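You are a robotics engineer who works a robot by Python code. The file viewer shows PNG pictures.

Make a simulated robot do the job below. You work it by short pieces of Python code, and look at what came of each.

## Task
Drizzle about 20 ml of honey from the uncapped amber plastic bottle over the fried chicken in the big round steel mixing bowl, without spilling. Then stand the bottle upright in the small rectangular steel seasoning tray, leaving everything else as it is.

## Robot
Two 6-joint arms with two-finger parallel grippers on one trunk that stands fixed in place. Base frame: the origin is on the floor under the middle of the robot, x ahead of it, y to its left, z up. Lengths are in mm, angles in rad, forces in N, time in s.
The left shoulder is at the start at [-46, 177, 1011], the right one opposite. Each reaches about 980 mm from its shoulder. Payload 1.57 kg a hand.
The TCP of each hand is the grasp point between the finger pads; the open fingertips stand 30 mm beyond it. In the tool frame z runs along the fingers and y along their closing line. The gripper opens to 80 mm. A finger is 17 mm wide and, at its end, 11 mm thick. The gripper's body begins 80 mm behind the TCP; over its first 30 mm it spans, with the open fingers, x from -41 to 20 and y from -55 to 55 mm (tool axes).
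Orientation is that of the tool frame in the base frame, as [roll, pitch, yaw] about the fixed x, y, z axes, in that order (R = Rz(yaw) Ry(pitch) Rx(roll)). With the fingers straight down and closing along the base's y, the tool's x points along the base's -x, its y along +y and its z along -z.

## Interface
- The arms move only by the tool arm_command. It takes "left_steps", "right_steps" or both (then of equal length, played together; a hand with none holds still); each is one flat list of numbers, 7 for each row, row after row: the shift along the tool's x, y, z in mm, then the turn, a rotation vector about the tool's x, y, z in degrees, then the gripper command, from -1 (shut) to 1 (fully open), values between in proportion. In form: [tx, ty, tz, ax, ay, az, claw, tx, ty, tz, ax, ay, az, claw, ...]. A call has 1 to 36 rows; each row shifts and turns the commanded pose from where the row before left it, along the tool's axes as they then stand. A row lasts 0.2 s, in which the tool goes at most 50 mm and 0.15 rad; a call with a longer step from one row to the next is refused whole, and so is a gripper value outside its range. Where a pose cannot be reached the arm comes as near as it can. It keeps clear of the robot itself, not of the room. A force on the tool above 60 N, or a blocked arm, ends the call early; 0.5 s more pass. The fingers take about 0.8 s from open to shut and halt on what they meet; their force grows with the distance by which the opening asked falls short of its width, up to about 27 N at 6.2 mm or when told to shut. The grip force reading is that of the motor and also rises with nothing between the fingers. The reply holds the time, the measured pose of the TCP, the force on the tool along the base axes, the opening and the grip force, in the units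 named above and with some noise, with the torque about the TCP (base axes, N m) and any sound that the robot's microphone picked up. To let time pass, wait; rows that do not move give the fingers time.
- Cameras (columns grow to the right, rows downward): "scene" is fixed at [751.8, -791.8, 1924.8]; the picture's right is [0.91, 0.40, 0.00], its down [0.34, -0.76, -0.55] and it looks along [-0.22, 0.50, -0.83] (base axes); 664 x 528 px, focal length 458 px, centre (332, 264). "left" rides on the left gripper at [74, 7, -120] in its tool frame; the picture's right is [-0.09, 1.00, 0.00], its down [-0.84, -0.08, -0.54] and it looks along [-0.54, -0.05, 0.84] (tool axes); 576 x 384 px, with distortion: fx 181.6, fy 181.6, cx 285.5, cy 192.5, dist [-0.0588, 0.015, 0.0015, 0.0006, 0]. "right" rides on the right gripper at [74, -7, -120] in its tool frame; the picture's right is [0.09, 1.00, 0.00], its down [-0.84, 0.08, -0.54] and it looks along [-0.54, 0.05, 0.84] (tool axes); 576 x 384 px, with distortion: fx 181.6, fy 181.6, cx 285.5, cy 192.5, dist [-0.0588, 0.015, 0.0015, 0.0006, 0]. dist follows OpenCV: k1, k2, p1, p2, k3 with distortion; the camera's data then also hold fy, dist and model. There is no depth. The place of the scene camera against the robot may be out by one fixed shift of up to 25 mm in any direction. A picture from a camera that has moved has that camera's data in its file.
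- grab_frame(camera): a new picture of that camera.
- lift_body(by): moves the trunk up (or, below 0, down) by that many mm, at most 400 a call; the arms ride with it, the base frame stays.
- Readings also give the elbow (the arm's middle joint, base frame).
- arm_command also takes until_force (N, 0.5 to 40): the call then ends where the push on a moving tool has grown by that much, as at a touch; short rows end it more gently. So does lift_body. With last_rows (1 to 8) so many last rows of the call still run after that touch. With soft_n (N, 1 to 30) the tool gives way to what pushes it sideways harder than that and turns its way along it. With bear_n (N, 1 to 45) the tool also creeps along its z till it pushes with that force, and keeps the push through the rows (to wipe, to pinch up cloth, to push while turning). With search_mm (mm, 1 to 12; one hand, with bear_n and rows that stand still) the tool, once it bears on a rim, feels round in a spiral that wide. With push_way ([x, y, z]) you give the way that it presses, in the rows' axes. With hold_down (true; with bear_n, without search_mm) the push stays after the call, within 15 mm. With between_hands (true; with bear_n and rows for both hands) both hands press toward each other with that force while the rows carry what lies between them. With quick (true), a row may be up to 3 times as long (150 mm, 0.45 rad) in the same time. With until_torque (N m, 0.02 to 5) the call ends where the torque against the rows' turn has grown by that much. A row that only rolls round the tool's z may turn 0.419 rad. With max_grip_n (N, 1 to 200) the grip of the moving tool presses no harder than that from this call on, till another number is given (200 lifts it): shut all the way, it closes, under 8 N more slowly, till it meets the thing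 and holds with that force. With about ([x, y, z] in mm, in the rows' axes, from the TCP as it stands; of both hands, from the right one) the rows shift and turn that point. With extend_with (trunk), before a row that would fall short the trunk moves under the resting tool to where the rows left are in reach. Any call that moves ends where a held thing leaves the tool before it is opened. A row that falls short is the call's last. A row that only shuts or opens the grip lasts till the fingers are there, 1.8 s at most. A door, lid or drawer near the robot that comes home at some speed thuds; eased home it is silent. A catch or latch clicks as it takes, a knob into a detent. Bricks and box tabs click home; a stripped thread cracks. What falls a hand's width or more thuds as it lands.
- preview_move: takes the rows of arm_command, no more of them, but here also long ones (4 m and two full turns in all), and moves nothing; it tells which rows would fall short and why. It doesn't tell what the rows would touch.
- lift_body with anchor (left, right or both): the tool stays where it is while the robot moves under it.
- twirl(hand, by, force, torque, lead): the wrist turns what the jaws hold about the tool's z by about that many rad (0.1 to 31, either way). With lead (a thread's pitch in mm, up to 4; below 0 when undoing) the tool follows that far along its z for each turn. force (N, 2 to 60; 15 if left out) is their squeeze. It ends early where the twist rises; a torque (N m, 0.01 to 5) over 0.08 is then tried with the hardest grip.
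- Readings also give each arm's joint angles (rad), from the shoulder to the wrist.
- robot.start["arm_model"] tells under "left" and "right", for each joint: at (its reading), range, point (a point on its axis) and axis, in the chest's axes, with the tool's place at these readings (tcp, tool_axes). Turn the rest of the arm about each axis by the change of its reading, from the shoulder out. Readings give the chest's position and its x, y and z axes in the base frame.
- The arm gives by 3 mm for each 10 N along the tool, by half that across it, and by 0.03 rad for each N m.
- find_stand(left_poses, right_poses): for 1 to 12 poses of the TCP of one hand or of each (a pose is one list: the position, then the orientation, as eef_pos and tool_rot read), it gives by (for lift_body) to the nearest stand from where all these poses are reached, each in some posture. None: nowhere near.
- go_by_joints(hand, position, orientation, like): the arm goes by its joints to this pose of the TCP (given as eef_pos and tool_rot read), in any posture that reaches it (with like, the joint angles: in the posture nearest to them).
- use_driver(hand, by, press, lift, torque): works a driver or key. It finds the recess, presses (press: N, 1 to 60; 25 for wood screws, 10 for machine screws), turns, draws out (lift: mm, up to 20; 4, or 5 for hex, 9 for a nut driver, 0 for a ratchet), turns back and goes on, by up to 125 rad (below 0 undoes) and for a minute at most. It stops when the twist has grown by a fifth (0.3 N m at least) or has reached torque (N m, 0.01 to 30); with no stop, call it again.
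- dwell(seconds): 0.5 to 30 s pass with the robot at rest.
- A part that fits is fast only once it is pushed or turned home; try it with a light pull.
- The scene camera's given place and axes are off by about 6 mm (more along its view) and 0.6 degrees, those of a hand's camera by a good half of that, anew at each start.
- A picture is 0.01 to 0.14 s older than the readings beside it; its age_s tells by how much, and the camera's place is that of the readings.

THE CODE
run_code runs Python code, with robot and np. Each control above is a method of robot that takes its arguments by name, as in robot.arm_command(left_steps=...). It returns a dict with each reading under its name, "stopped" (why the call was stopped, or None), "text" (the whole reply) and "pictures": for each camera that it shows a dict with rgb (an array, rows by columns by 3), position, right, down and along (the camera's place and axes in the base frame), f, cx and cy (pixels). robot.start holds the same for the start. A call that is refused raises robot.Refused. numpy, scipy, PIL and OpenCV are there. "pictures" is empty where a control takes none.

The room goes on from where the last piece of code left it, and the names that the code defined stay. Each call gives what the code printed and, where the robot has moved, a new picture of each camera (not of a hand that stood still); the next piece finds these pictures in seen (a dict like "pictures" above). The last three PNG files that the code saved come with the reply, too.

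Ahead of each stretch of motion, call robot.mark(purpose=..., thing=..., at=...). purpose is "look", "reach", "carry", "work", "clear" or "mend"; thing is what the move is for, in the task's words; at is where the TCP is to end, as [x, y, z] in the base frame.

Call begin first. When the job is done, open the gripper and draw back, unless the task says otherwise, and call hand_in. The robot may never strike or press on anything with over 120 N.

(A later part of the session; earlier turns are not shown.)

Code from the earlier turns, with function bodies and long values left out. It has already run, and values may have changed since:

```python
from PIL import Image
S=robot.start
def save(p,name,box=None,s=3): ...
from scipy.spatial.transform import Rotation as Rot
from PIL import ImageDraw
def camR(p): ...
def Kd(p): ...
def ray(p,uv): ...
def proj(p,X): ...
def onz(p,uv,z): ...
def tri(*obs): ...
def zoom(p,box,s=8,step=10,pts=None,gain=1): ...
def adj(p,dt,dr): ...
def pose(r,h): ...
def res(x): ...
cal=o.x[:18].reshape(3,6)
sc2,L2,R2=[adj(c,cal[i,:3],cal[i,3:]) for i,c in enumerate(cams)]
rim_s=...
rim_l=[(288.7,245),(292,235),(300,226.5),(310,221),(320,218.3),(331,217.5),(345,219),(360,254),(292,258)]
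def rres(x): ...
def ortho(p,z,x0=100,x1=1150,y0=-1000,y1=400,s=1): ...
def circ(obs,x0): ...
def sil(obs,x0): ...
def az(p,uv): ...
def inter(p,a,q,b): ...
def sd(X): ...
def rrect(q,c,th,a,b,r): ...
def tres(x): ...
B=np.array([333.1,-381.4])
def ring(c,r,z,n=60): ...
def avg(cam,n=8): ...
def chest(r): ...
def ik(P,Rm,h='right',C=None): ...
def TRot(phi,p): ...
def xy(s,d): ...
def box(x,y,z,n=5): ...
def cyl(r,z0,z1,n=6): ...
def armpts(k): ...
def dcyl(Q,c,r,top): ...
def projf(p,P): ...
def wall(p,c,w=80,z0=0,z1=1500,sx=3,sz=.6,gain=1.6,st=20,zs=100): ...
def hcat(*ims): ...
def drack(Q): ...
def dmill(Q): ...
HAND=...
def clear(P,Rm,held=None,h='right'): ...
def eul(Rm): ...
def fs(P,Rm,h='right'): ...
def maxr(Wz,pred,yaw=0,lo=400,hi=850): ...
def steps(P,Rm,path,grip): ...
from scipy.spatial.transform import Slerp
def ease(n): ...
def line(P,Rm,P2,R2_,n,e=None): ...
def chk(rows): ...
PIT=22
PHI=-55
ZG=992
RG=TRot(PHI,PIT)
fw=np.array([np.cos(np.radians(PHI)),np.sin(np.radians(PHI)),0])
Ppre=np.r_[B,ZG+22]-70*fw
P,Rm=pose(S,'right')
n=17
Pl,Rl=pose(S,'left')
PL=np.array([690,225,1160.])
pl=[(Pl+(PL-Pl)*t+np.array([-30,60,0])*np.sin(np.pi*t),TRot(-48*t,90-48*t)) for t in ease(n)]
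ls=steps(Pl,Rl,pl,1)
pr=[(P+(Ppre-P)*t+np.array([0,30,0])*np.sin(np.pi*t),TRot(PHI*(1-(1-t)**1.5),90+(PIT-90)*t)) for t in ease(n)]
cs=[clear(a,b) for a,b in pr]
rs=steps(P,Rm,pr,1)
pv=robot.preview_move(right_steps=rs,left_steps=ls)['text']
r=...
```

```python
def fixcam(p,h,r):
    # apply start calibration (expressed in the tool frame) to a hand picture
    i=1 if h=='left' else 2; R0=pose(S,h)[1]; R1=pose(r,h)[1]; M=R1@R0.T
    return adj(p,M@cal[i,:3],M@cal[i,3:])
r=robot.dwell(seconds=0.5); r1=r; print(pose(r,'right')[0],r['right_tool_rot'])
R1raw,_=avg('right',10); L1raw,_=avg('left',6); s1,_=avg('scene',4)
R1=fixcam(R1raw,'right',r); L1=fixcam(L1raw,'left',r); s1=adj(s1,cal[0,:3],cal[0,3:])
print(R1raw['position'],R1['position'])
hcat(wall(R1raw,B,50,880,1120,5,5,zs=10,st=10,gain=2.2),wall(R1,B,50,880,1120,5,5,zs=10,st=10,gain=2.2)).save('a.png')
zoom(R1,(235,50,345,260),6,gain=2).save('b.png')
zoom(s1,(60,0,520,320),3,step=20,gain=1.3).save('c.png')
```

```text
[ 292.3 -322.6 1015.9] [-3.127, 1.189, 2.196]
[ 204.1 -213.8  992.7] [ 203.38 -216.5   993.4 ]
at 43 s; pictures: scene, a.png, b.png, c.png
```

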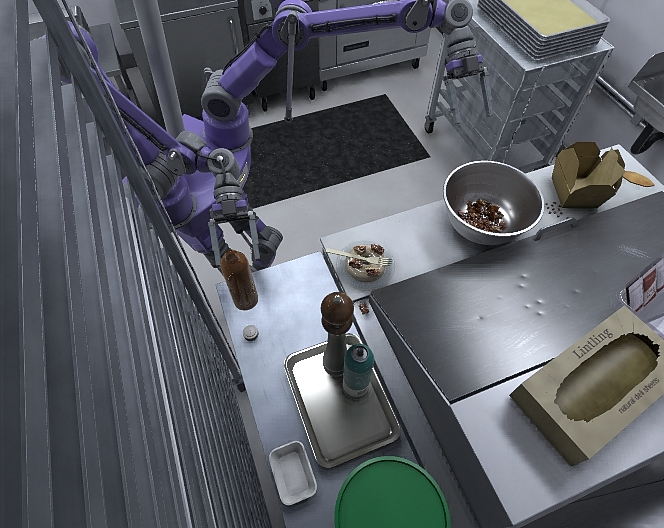

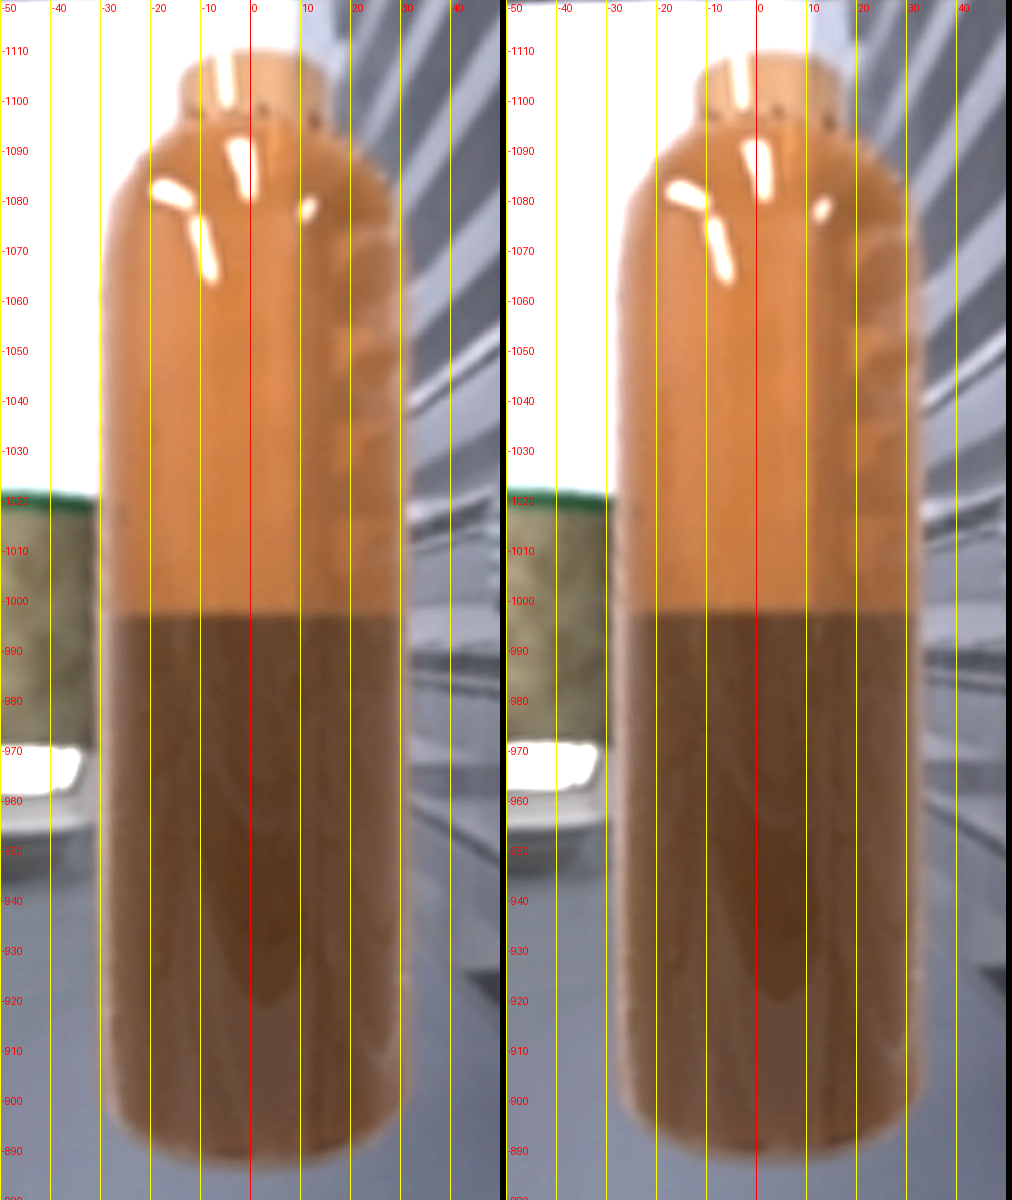

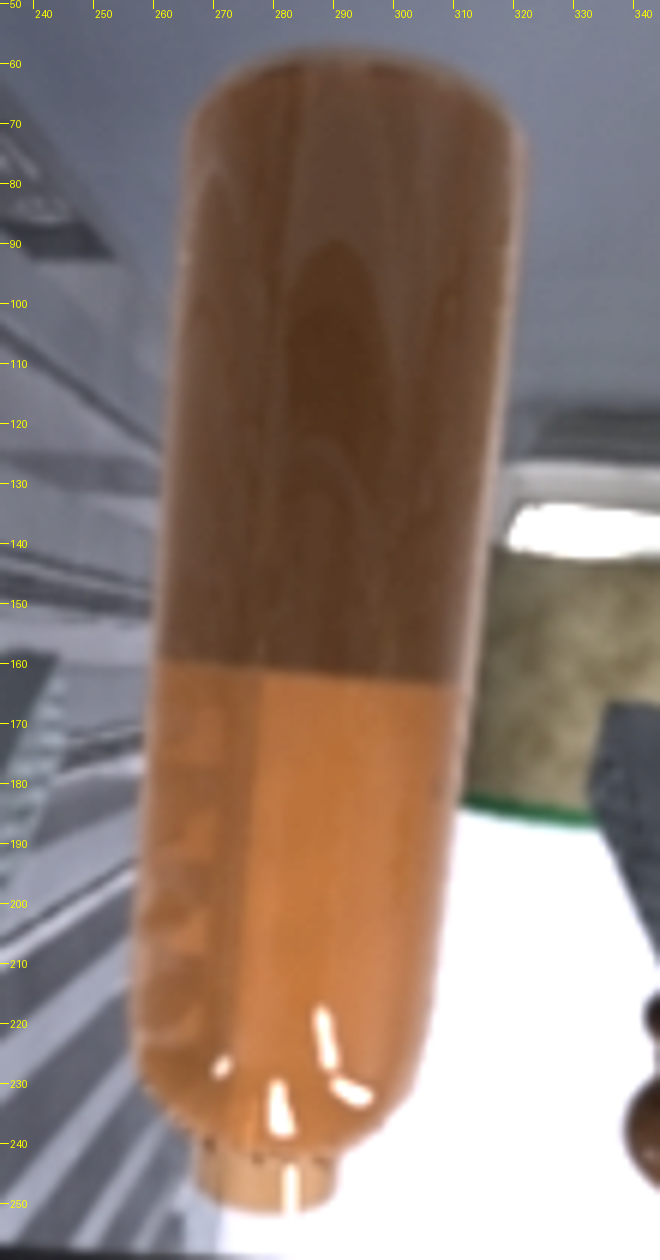

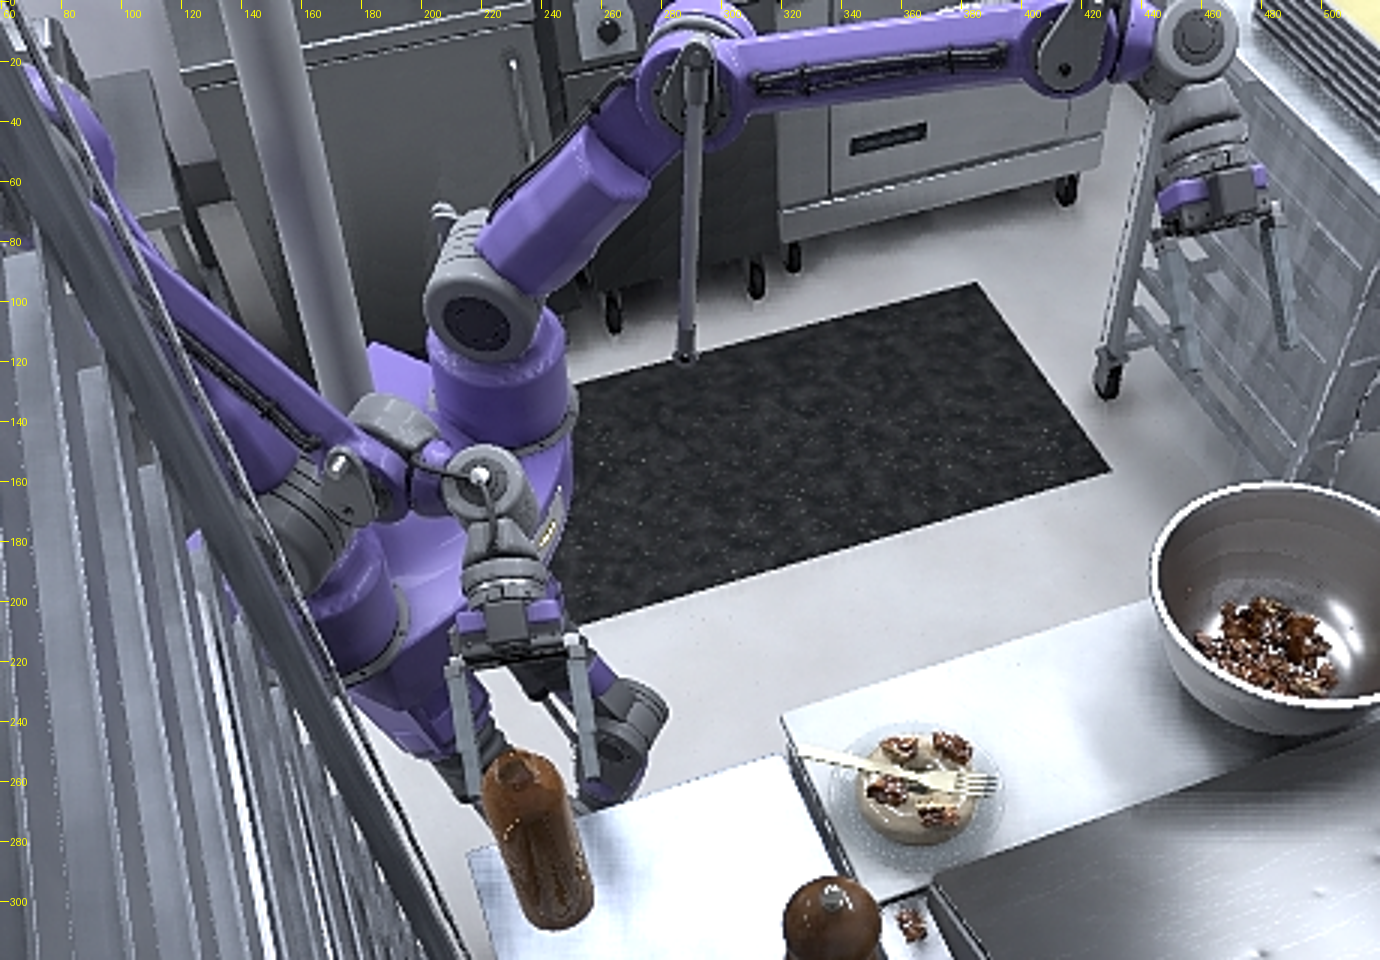

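```python
c=(161,-374)
hcat(wall(R1,c,70,800,1250,5,2,zs=50,st=10,gain=1.8),wall(s1,c,70,800,1250,5,2,zs=50,st=10,gain=1.5)).save('a.png')
k0=ik(*pose(S,'left'),'left');k1=ik(*pose(r1,'left'),'left')
k0['el']=np.array(S['left_elbow']);k1['el']=np.array(r1['left_elbow'])
def inplane(k,uv,w):
    o,v=ray(sc2,uv); t=((k['el']+w*k['n']-o)@k['n'])/(v@k['n']); X=o+t*v-k['el']; return np.array([X@k['e'],X@np.cross(k['e'],k['n'])])
for w in(-30,-40,-50,-60,-70):
    print(w,inplane(k0,(223.5,10),w),inplane(k1,(291.7,17.5),w),'|',inplane(k0,(232.8,121),w),inplane(k1,(287.8,118.5),w))
zoom(s1,(190,0,340,130),8,gain=1.4).save('b.png')
zoom(L1,(200,40,400,180),7,gain=1.3).save('c.png')
```

```text
-30 [-48.46  17.99] [ 0.76 38.44] | [ -51.79 -332.7 ] [   2.05 -289.55]
-40 [-31.78  29.85] [ 2.34 44.69] | [ -35.05 -314.64] [   3.62 -280.32]
-50 [-15.09  41.71] [ 3.93 50.95] | [ -18.3  -296.57] [   5.2  -271.08]
-60 [ 1.6  53.57] [ 5.52 57.2 ] | [  -1.55 -278.51] [   6.77 -261.85]
-70 [18.29 65.43] [ 7.1  63.46] | [  15.2  -260.44] [   8.35 -252.61]
at 43 s; pictures: a.png, b.png, c.png
```

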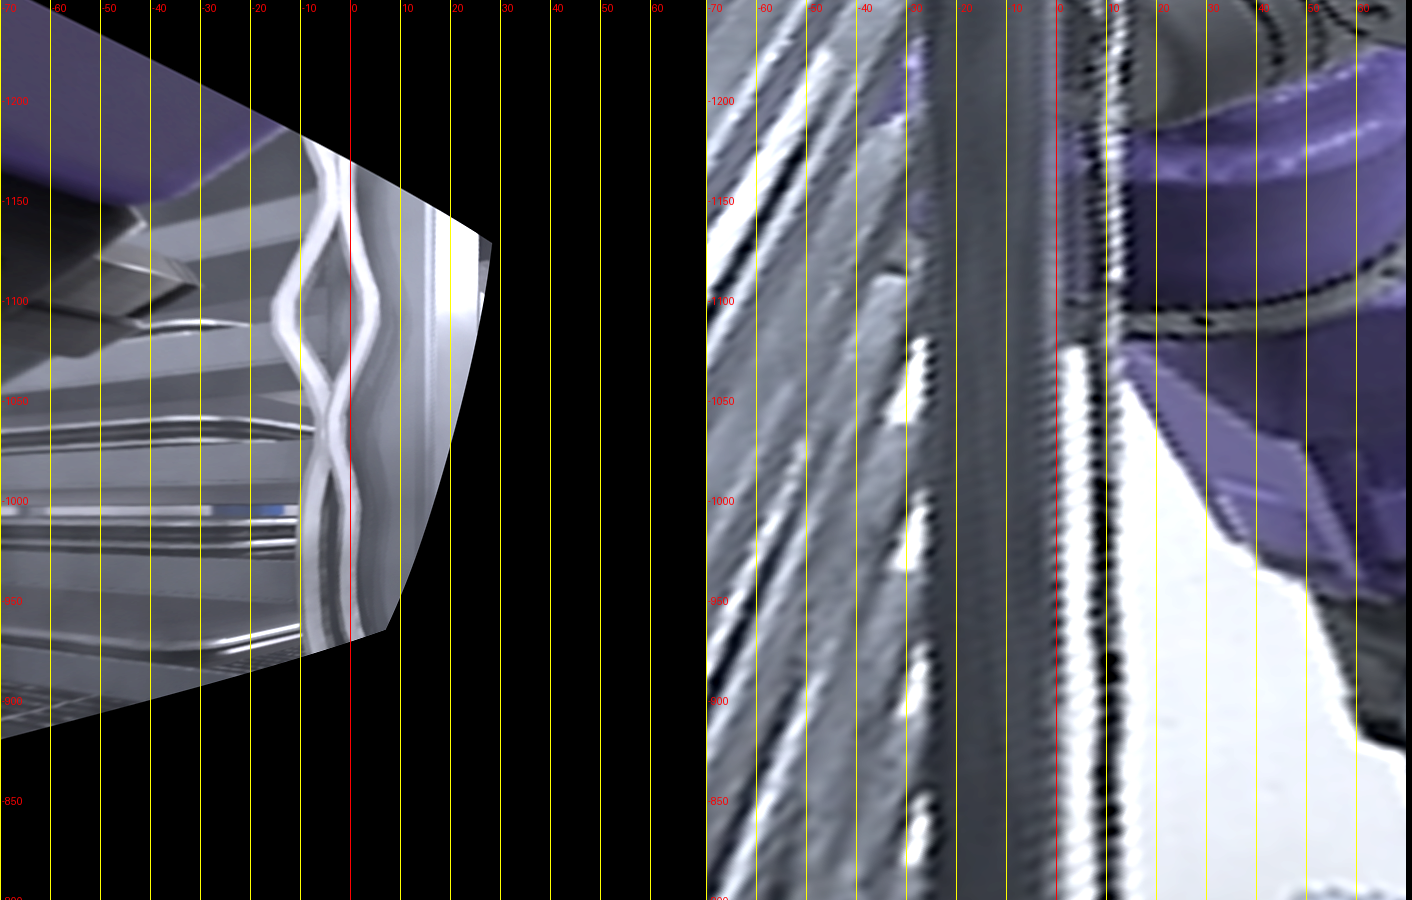

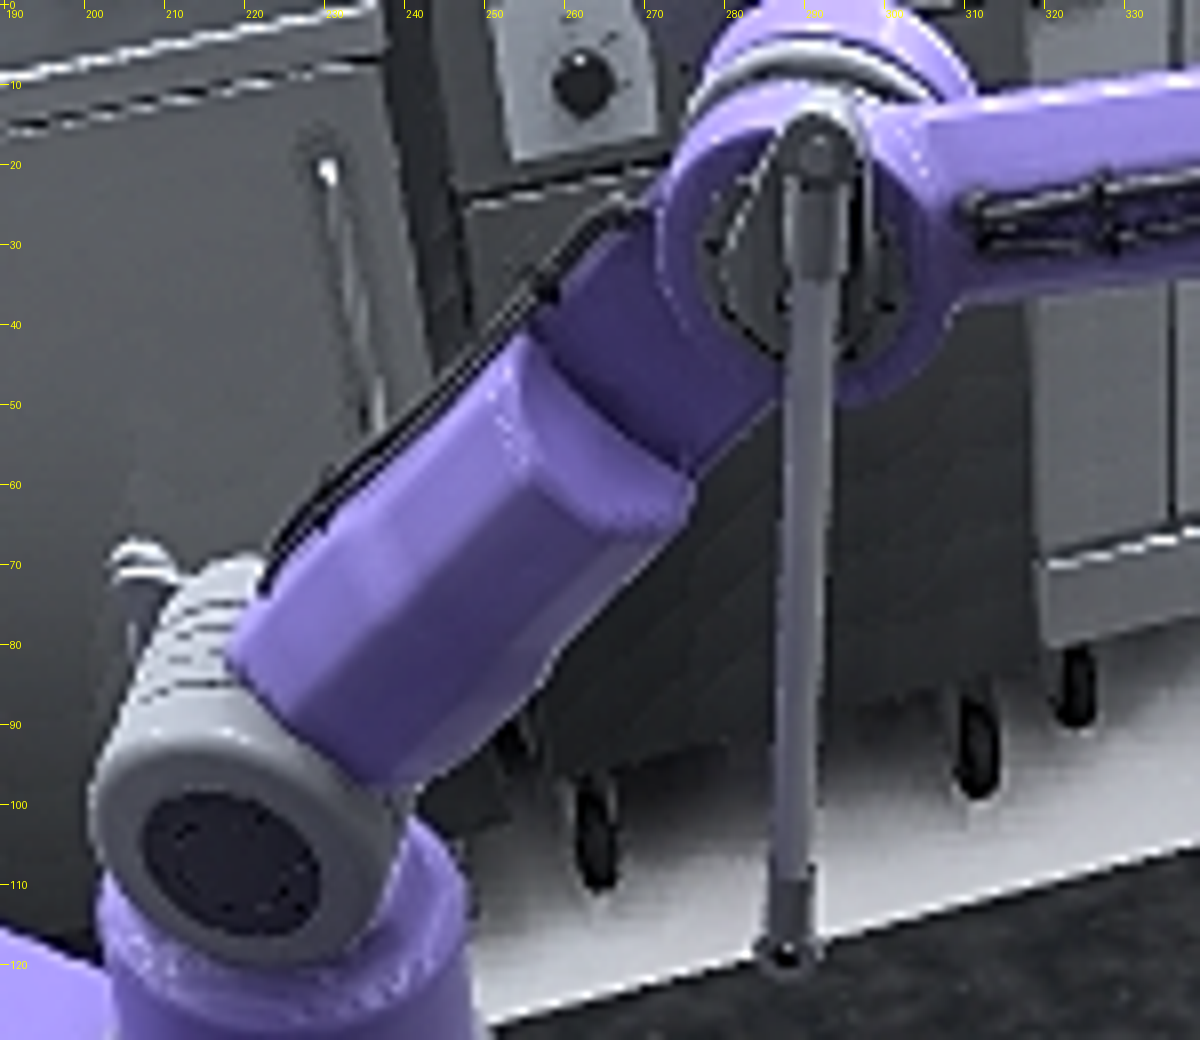

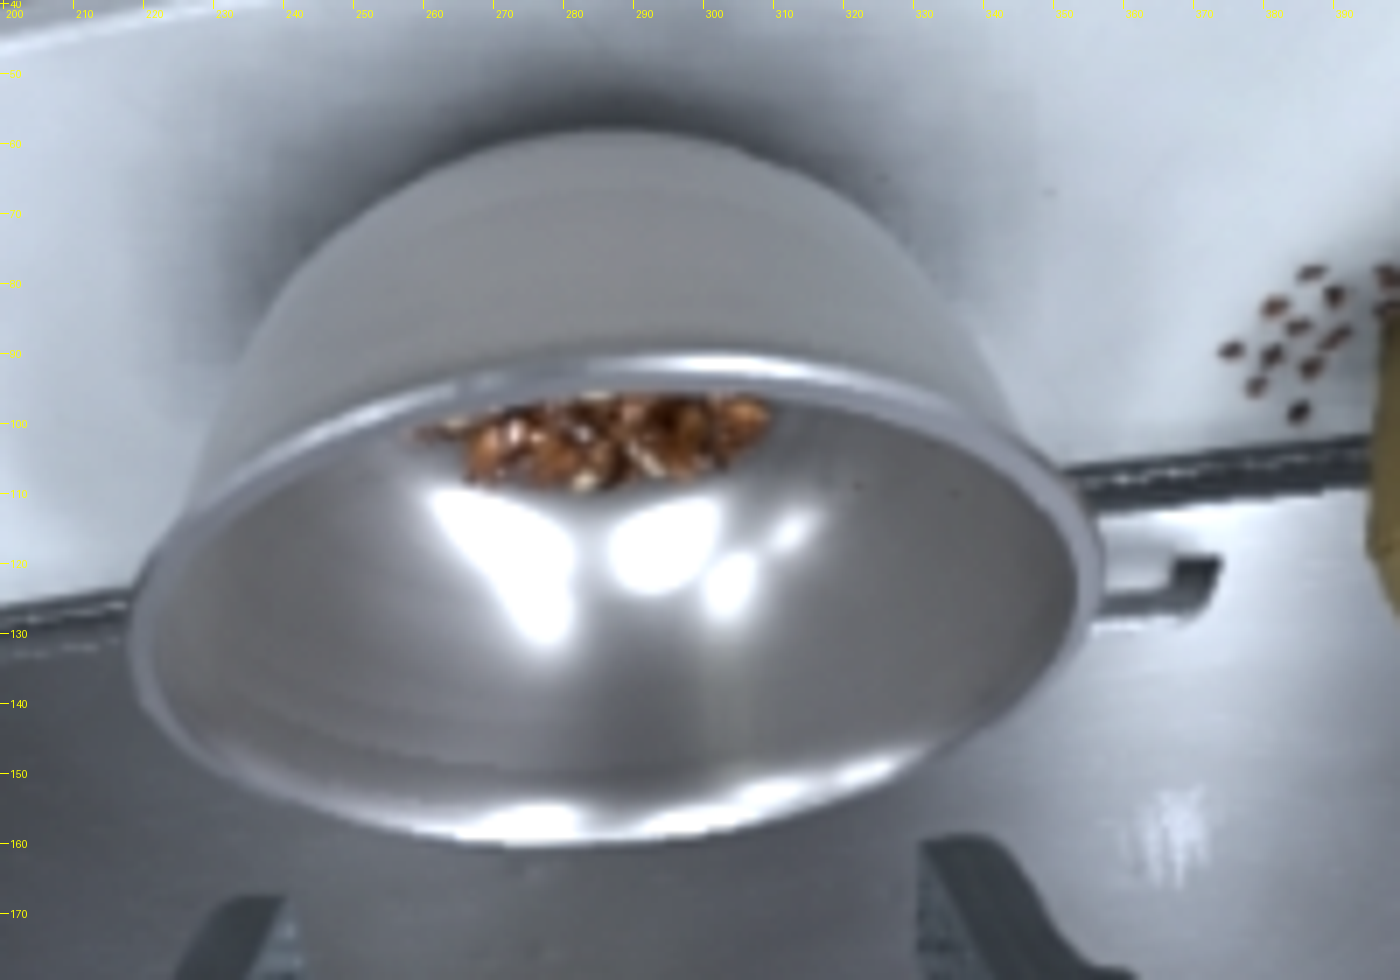

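```python
P,Rm=pose(r1,'right')
tips=P+np.array([[x,y,z] for x in(8.5,-8.5) for y in(-40.15,40.15) for z in (30,0,-30,-60)])@Rm.T
print(proj(R1raw,tips)[[0,4]],proj(R1,tips)[[0,4]])
hcat(zoom(R1,(195,145,265,255),9,pts=proj(R1raw,tips),gain=2.5),zoom(R1,(320,145,390,255),9,pts=proj(R1raw,tips),gain=2)).save('a.png')
rim_l1=[(220,130),(228,114),(245,103),(265,95.7),(290,92.7),(315,93.7),(338,100.5),(351,112),(354.5,123),(347,137),(330,149),(305,156.5),(280,158.7),(255,156.3),(232,149)]
print(circ([(sc2,rim_s),(L2,rim_l),(L1,rim_l1)],[816,88,1028,125]))
```

```text
[[244.46 159.09]
 [333.22 166.74]] [[246.16 158.65]
 [335.82 166.35]]
(array([ 817.39,   88.27, 1027.22,  124.04]), array([ 0.4, -1. ,  1.4,  0.7,  2.5,  3.4,  1.4, -0. , -1.7, -0.2,  0.5, -2. , -1.3, -0.7,  0.8,  2.8,  4.1,  4. ,  2.5,  0.4,  0.3, -0.2,  2.4,
       -2.6, -2. , -2.2, -1.2, -1.9, -1.2, -0.7, -1.8, -1.1, -1.3,  2.1,  0.9, -2.4, -4.6, -0.5]))
at 43 s; pictures: a.png
```

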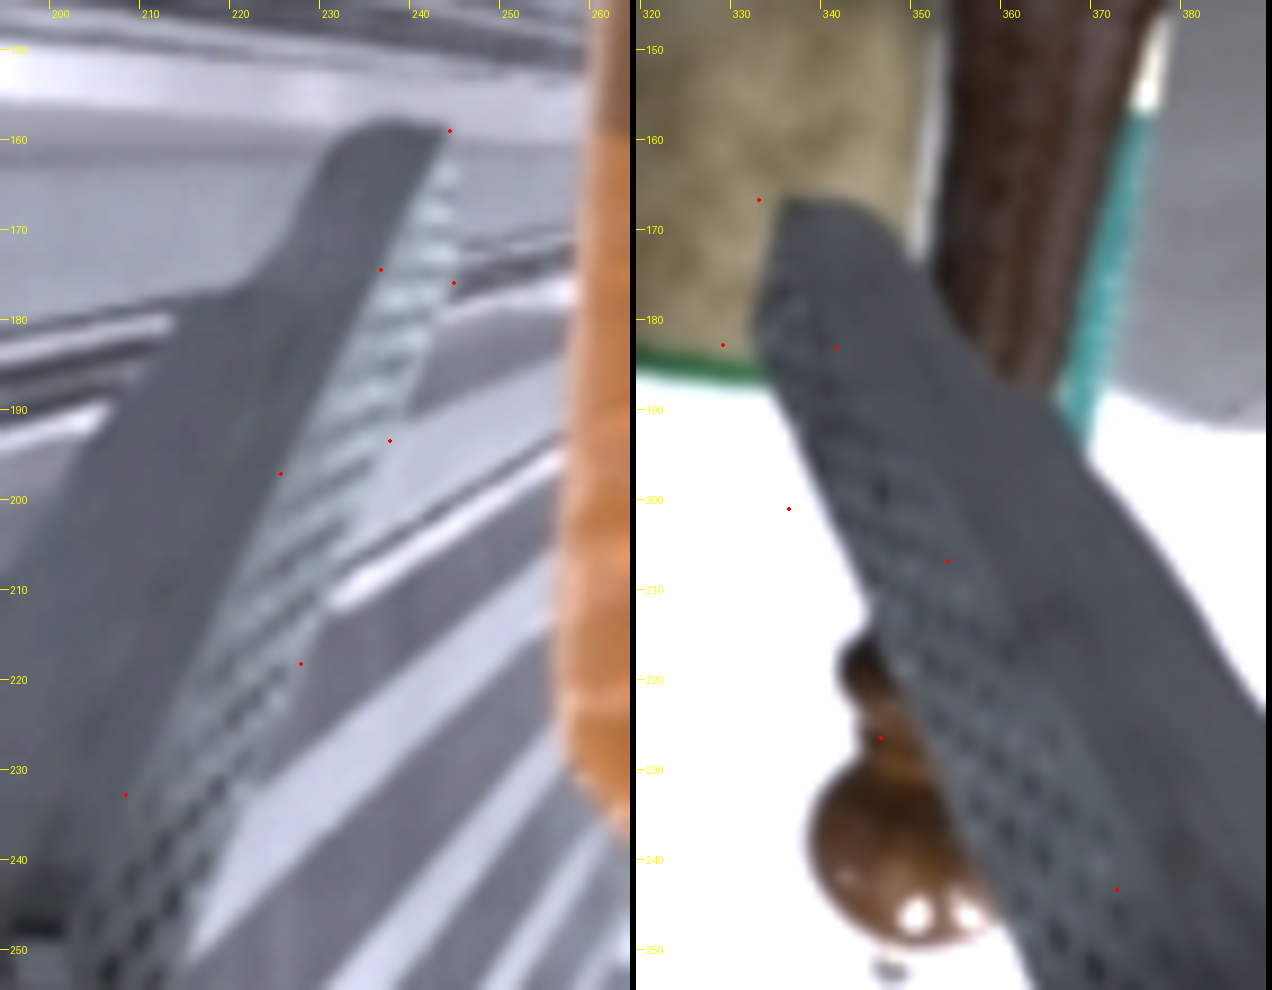

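```python
B=np.array([331.4,-382.7]); PG=np.r_[B,ZG]
rs=steps(Ppre,RG,line(Ppre,RG,PG,RG,6),1); print(chk(rs))
r=robot.arm_command(right_steps=rs); r2=r; print(r['text'])
Rp=r['pictures']['right']
P,Rm=pose(r,'right'); print(P-PG,np.degrees(Rot.from_matrix(Rm@RG.T).as_rotvec()))
wall(fixcam(Rp,'right',r),P[:2],60,880,1070,5,5,zs=10,st=10,gain=2).save('a.png')
```

```text
(6, np.float64(17.7), np.float64(0.0))
time_s: 45.0
left_eef_pos: [690.2, 223.7, 1159.9]
left_tool_rot: [3.141, 0.84, 2.306]
left_contact_force: [-0.3, -0.3, -0.7]
left_ft_torque: [-0.02, -0.01, 0.02]
left_grip_width: 80.1
left_gripper_force: 0.0
left_joint angles: [0.283, 0.651, 0.0, 1.251, 0.855, 1.159, -1.353]
left_elbow: [186.2, 233.3, 1256.6]
right_eef_pos: [330.9, -378.7, 992.0]
right_tool_rot: [-3.126, 1.189, 2.197]
right_contact_force: [0.5, -0.7, 0.7]
right_ft_torque: [-0.01, 0.01, -0.02]
right_grip_width: 80.3
right_gripper_force: 0.0
right_joint angles: [0.145, -0.147, 0.0, 2.449, -1.145, 0.827, 1.375]
right_elbow: [-53.5, -169.5, 1353.3]
right joints allow a turn about the tool's z of: [1.571, -4.363]
trunk travel left (down, up): [-291.0, 36.0]
chest position: [-76.4, 0.1, 1014.6]
chest axes: [[0.9922, 0.0, -0.125], [0.0, 1.0, 0.0], [0.125, 0.0, 0.9922]]
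Traceback (most recent call last):
  File "code25", line 5, in <module>
    Rp=r['pictures']['right']
       ~~~~~~~~~~~~~^^^^^^^^^
KeyError: 'right'
at 45 s; pictures: scene, right
```

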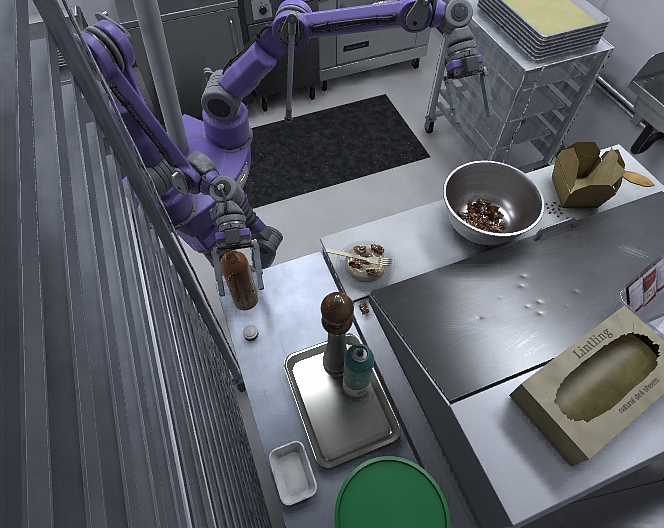

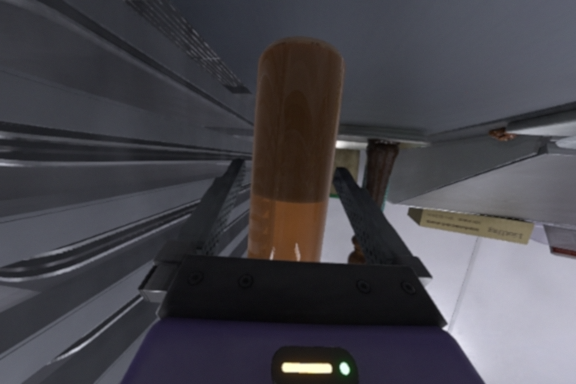

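```python
P,Rm=pose(r,'right'); print(P-PG,np.degrees(Rot.from_matrix(Rm@RG.T).as_rotvec()), r['pictures'].keys())
R2raw,_=avg('right',8)
print(R2raw['position'], Rm.T@(R2raw['position']-P))
wall(R2raw,P[:2],60,880,1070,5,5,zs=10,st=10,gain=2).save('a.png')
zoom(R2raw,(200,30,390,270),5,gain=2).save('b.png')
```

```text
[-0.5  4.   0. ] [-0.3   0.2   0.05] dict_keys([])
[ 243.6 -271.1  970.1] [  71.87   -9.55 -120.09]
at 45 s; pictures: a.png, b.png
```

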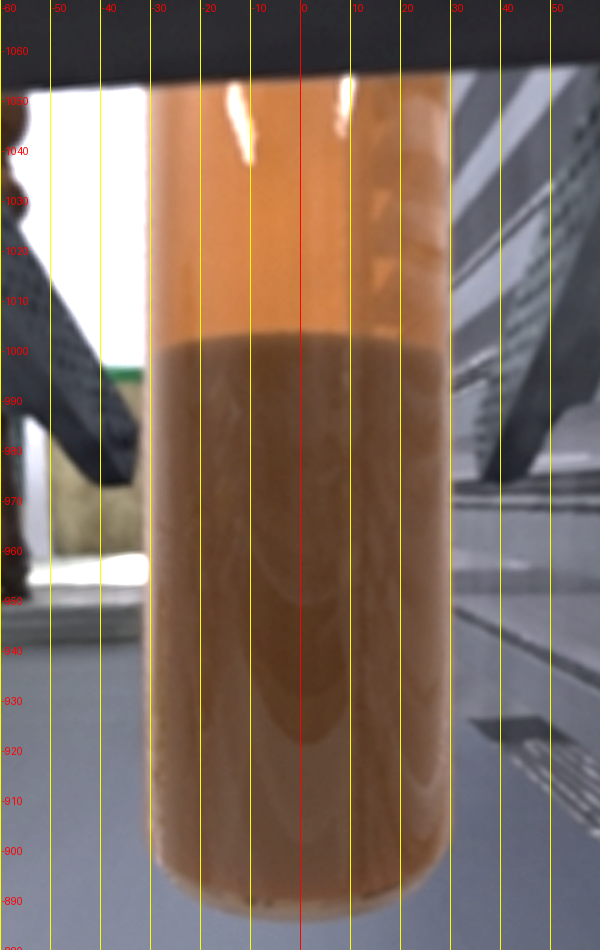

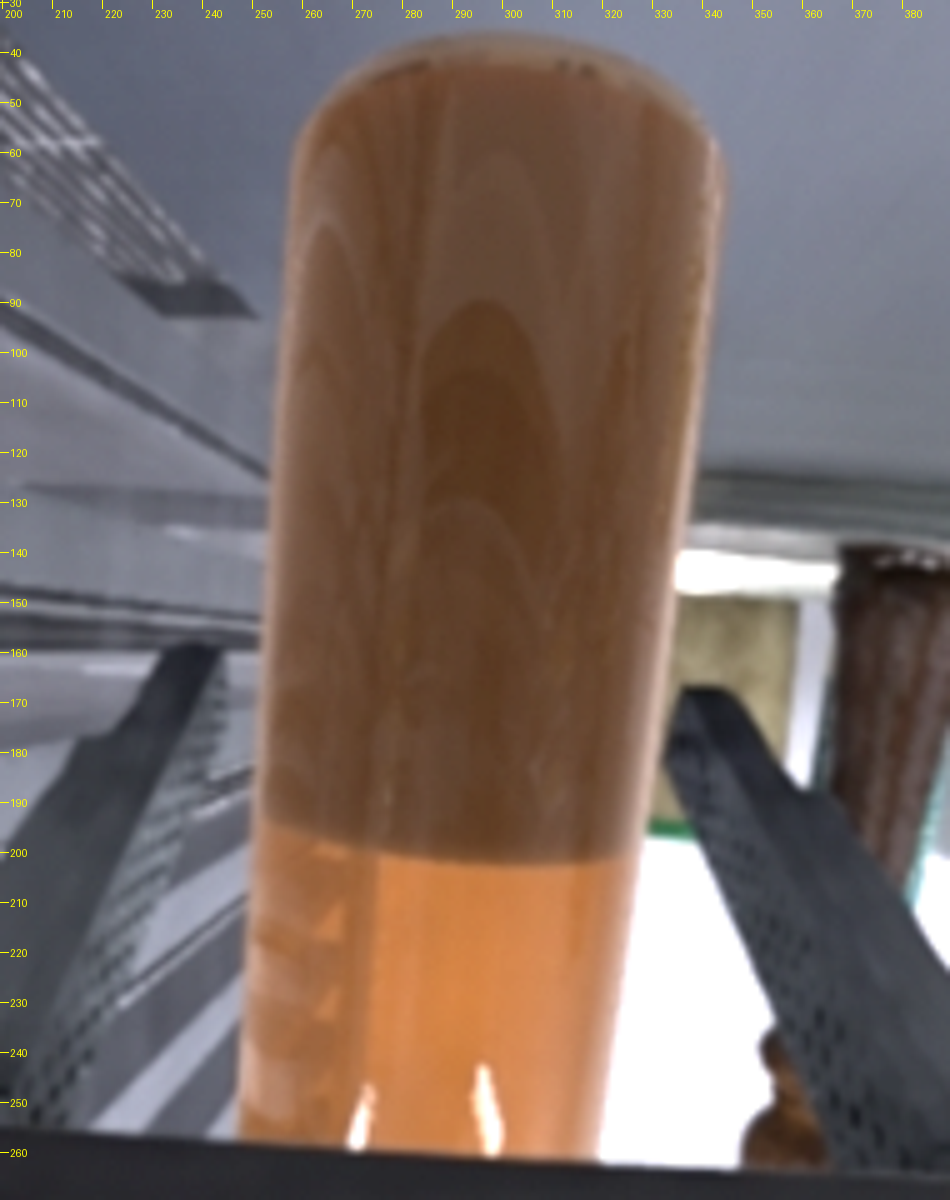

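```python
r=robot.arm_command(right_steps=[0,0,0,0,0,0,-1]*2,max_grip_n=22); r3=r; print(r['text'])
P,Rm=pose(r,'right')
R3raw,_=avg('right',12)
wall(R3raw,P[:2],60,880,1070,5,5,zs=10,st=10,gain=2).save('a.png')
```

```text
time_s: 46.3
left_eef_pos: [690.3, 223.6, 1159.9]
left_tool_rot: [3.141, 0.84, 2.306]
left_contact_force: [0.3, 0.0, 0.6]
left_mean force: [-0.06, 0.04, -0.08]
left_ft_torque: [-0.01, 0.0, -0.03]
left_grip_width: 80.1
left_gripper_force: 0.1
left_joint angles: [0.283, 0.653, 0.0, 1.251, 0.855, 1.159, -1.353]
left_elbow: [186.2, 233.3, 1256.6]
right_eef_pos: [330.7, -378.8, 992.0]
right_tool_rot: [-3.13, 1.19, 2.195]
right_contact_force: [0.2, -0.3, 0.3]
right_mean force: [-0.1, 0.13, -0.21]
right_ft_torque: [-0.01, -0.01, -0.03]
right_grip_width: 60.0
right_gripper_force: 22.3
right_joint angles: [0.145, -0.147, 0.0, 2.449, -1.145, 0.826, 1.375]
right_elbow: [-53.5, -169.5, 1353.3]
right joints allow a turn about the tool's z of: [1.571, -4.363]
trunk travel left (down, up): [-291.0, 36.0]
chest position: [-76.3, 0.1, 1014.6]
chest axes: [[0.9922, 0.0, -0.125], [0.0, 1.0, 0.0], [0.125, 0.0, 0.9922]]
at 46 s; pictures: scene, right, a.png
```

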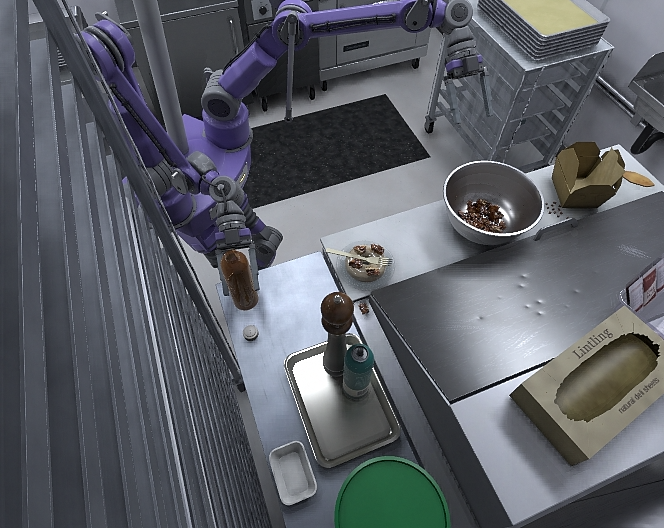

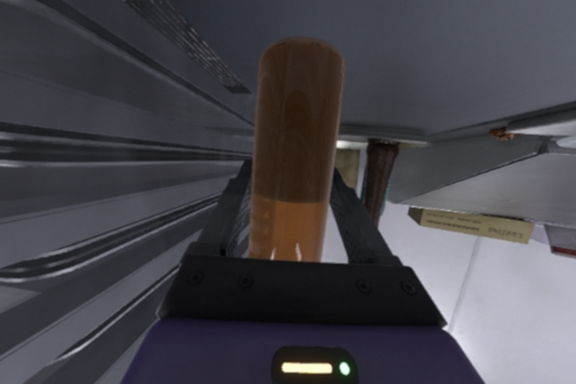

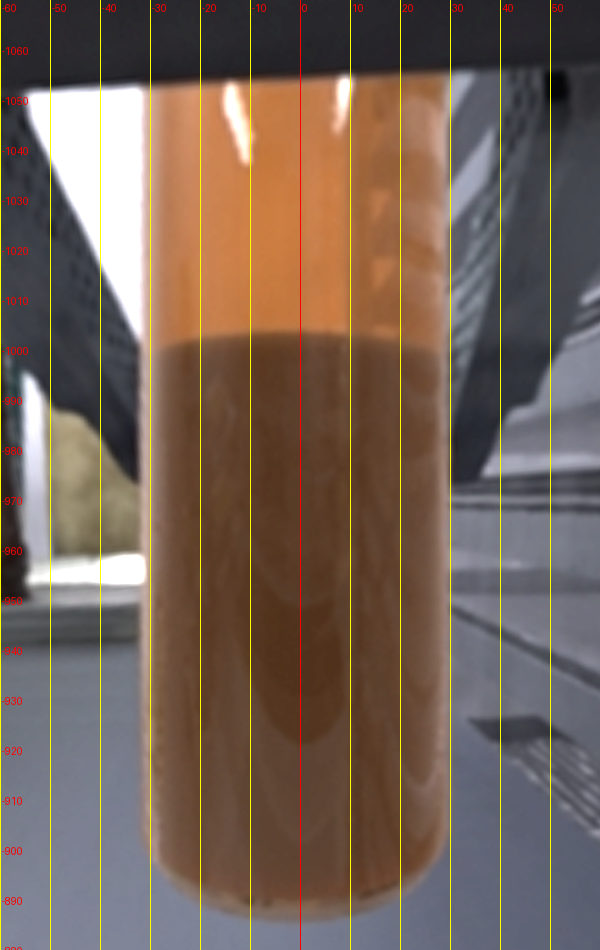

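```python
import matplotlib; matplotlib.use('Agg'); import matplotlib.pyplot as plt
from scipy.ndimage import map_coordinates
def samp(p,X):
    u,v=projf(p,X.reshape(-1,3)); im=p['rgb'].astype(float)
    return np.stack([map_coordinates(im[...,c],[v,u],order=3,mode='nearest') for c in range(3)],-1).reshape(X.shape)
def wallpts(p,c,us,zs):
    d=np.array(c)-p['position'][:2];D=np.linalg.norm(d);d/=D;rt=np.array([d[1],-d[0]])
    U,Z=np.meshgrid(us,zs); return np.stack([c[0]+U*rt[0],c[1]+U*rt[1],Z],-1),D
us=np.arange(-38,38,.1)
fig,ax=plt.subplots(3,2,figsize=(16,13))
for j,p in enumerate((R1raw,R2raw)):
    for i,(z0,z1) in enumerate(((905,930),(960,985),(1025,1045))):
        X,D=wallpts(p,B,us,np.arange(z0,z1,.5)); s=samp(p,X).mean(0)
        for c,col in enumerate('rgb'): ax[i,j].plot(us,s[:,c],col)
        ax[i,j].plot(us,s[:,0]-s[:,2],'k'); ax[i,j].set_xticks(np.arange(-38,39,2)); ax[i,j].tick_params(labelsize=6); ax[i,j].grid(); ax[i,j].set_title('%d D=%.1f'%(z0,D))
plt.tight_layout(); plt.savefig('a.png',dpi=95); plt.close()
```

```text
Traceback (most recent call last):
  File "code28", line 2, in <module>
    import matplotlib; matplotlib.use('Agg'); import matplotlib.pyplot as plt
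    ^^^^^^^^^^^^^^^^^
ModuleNotFoundError: No module named 'matplotlib'
at 46 s; pictures: none, as the robot has not moved
```

```python
from scipy.ndimage import map_coordinates
def samp(p,X):
    u,v=projf(p,X.reshape(-1,3)); im=p['rgb'].astype(float)
    return np.stack([map_coordinates(im[...,c],[v,u],order=3,mode='nearest') for c in range(3)],-1).reshape(X.shape)
def wallpts(p,c,us,zs):
    d=np.array(c)-p['position'][:2];D=np.linalg.norm(d);d/=D;rt=np.array([d[1],-d[0]])
    U,Z=np.meshgrid(us,zs); return np.stack([c[0]+U*rt[0],c[1]+U*rt[1],Z],-1),D
def plot(x,ys,cols,title='',W=700,H=350,yr=None,xs=None):
    im=Image.new('RGB',(W,H),'white');d=ImageDraw.Draw(im); x=np.array(x,float)
    lo,hi=yr or (min(np.nanmin(y) for y in ys),max(np.nanmax(y) for y in ys))
    fx=lambda v:30+(v-x.min())/(x.max()-x.min())*(W-40); fy=lambda v:H-20-(v-lo)/(hi-lo)*(H-35)
    for v in (xs if xs is not None else np.linspace(x.min(),x.max(),11)): d.line([fx(v),0,fx(v),H-20],fill=(220,220,220)); d.text((fx(v)-8,H-15),'%.3g'%v,fill='black')
    for v in np.linspace(lo,hi,6): d.line([30,fy(v),W,fy(v)],fill=(220,220,220)); d.text((0,fy(v)-5),'%.3g'%v,fill='black')
    for y,c in zip(ys,cols): d.line([(fx(a),fy(b)) for a,b in zip(x,y) if np.isfinite(b)],fill=c)
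    d.text((W/2,2),title,fill='black'); return im
def vcat(*ims):
    im=Image.new('RGB',(max(i.width for i in ims),sum(i.height+4 for i in ims)));y=0
    for i in ims: im.paste(i,(0,y));y+=i.height+4
    return im
us=np.arange(-38,38,.1); cols=[]
for p in (R1raw,R2raw):
    ims=[]
    for z0,z1 in ((905,930),(960,985),(1025,1045)):
        X,D=wallpts(p,B,us,np.arange(z0,z1,.5)); s=samp(p,X).mean(0)
        ims.append(plot(us,[s[:,0],s[:,1],s[:,2],s[:,0]-s[:,2]],['red','green','blue','black'],'%d D=%.1f'%(z0,D),yr=(-20,160),xs=np.arange(-36,37,4)))
    cols.append(vcat(*ims))
hcat(*cols).save('a.png')
wall(R1raw,B,40,1040,1120,14,14,zs=5,st=5,gain=1.3).save('b.png')
```

```text
at 46 s; pictures: a.png, b.png
```

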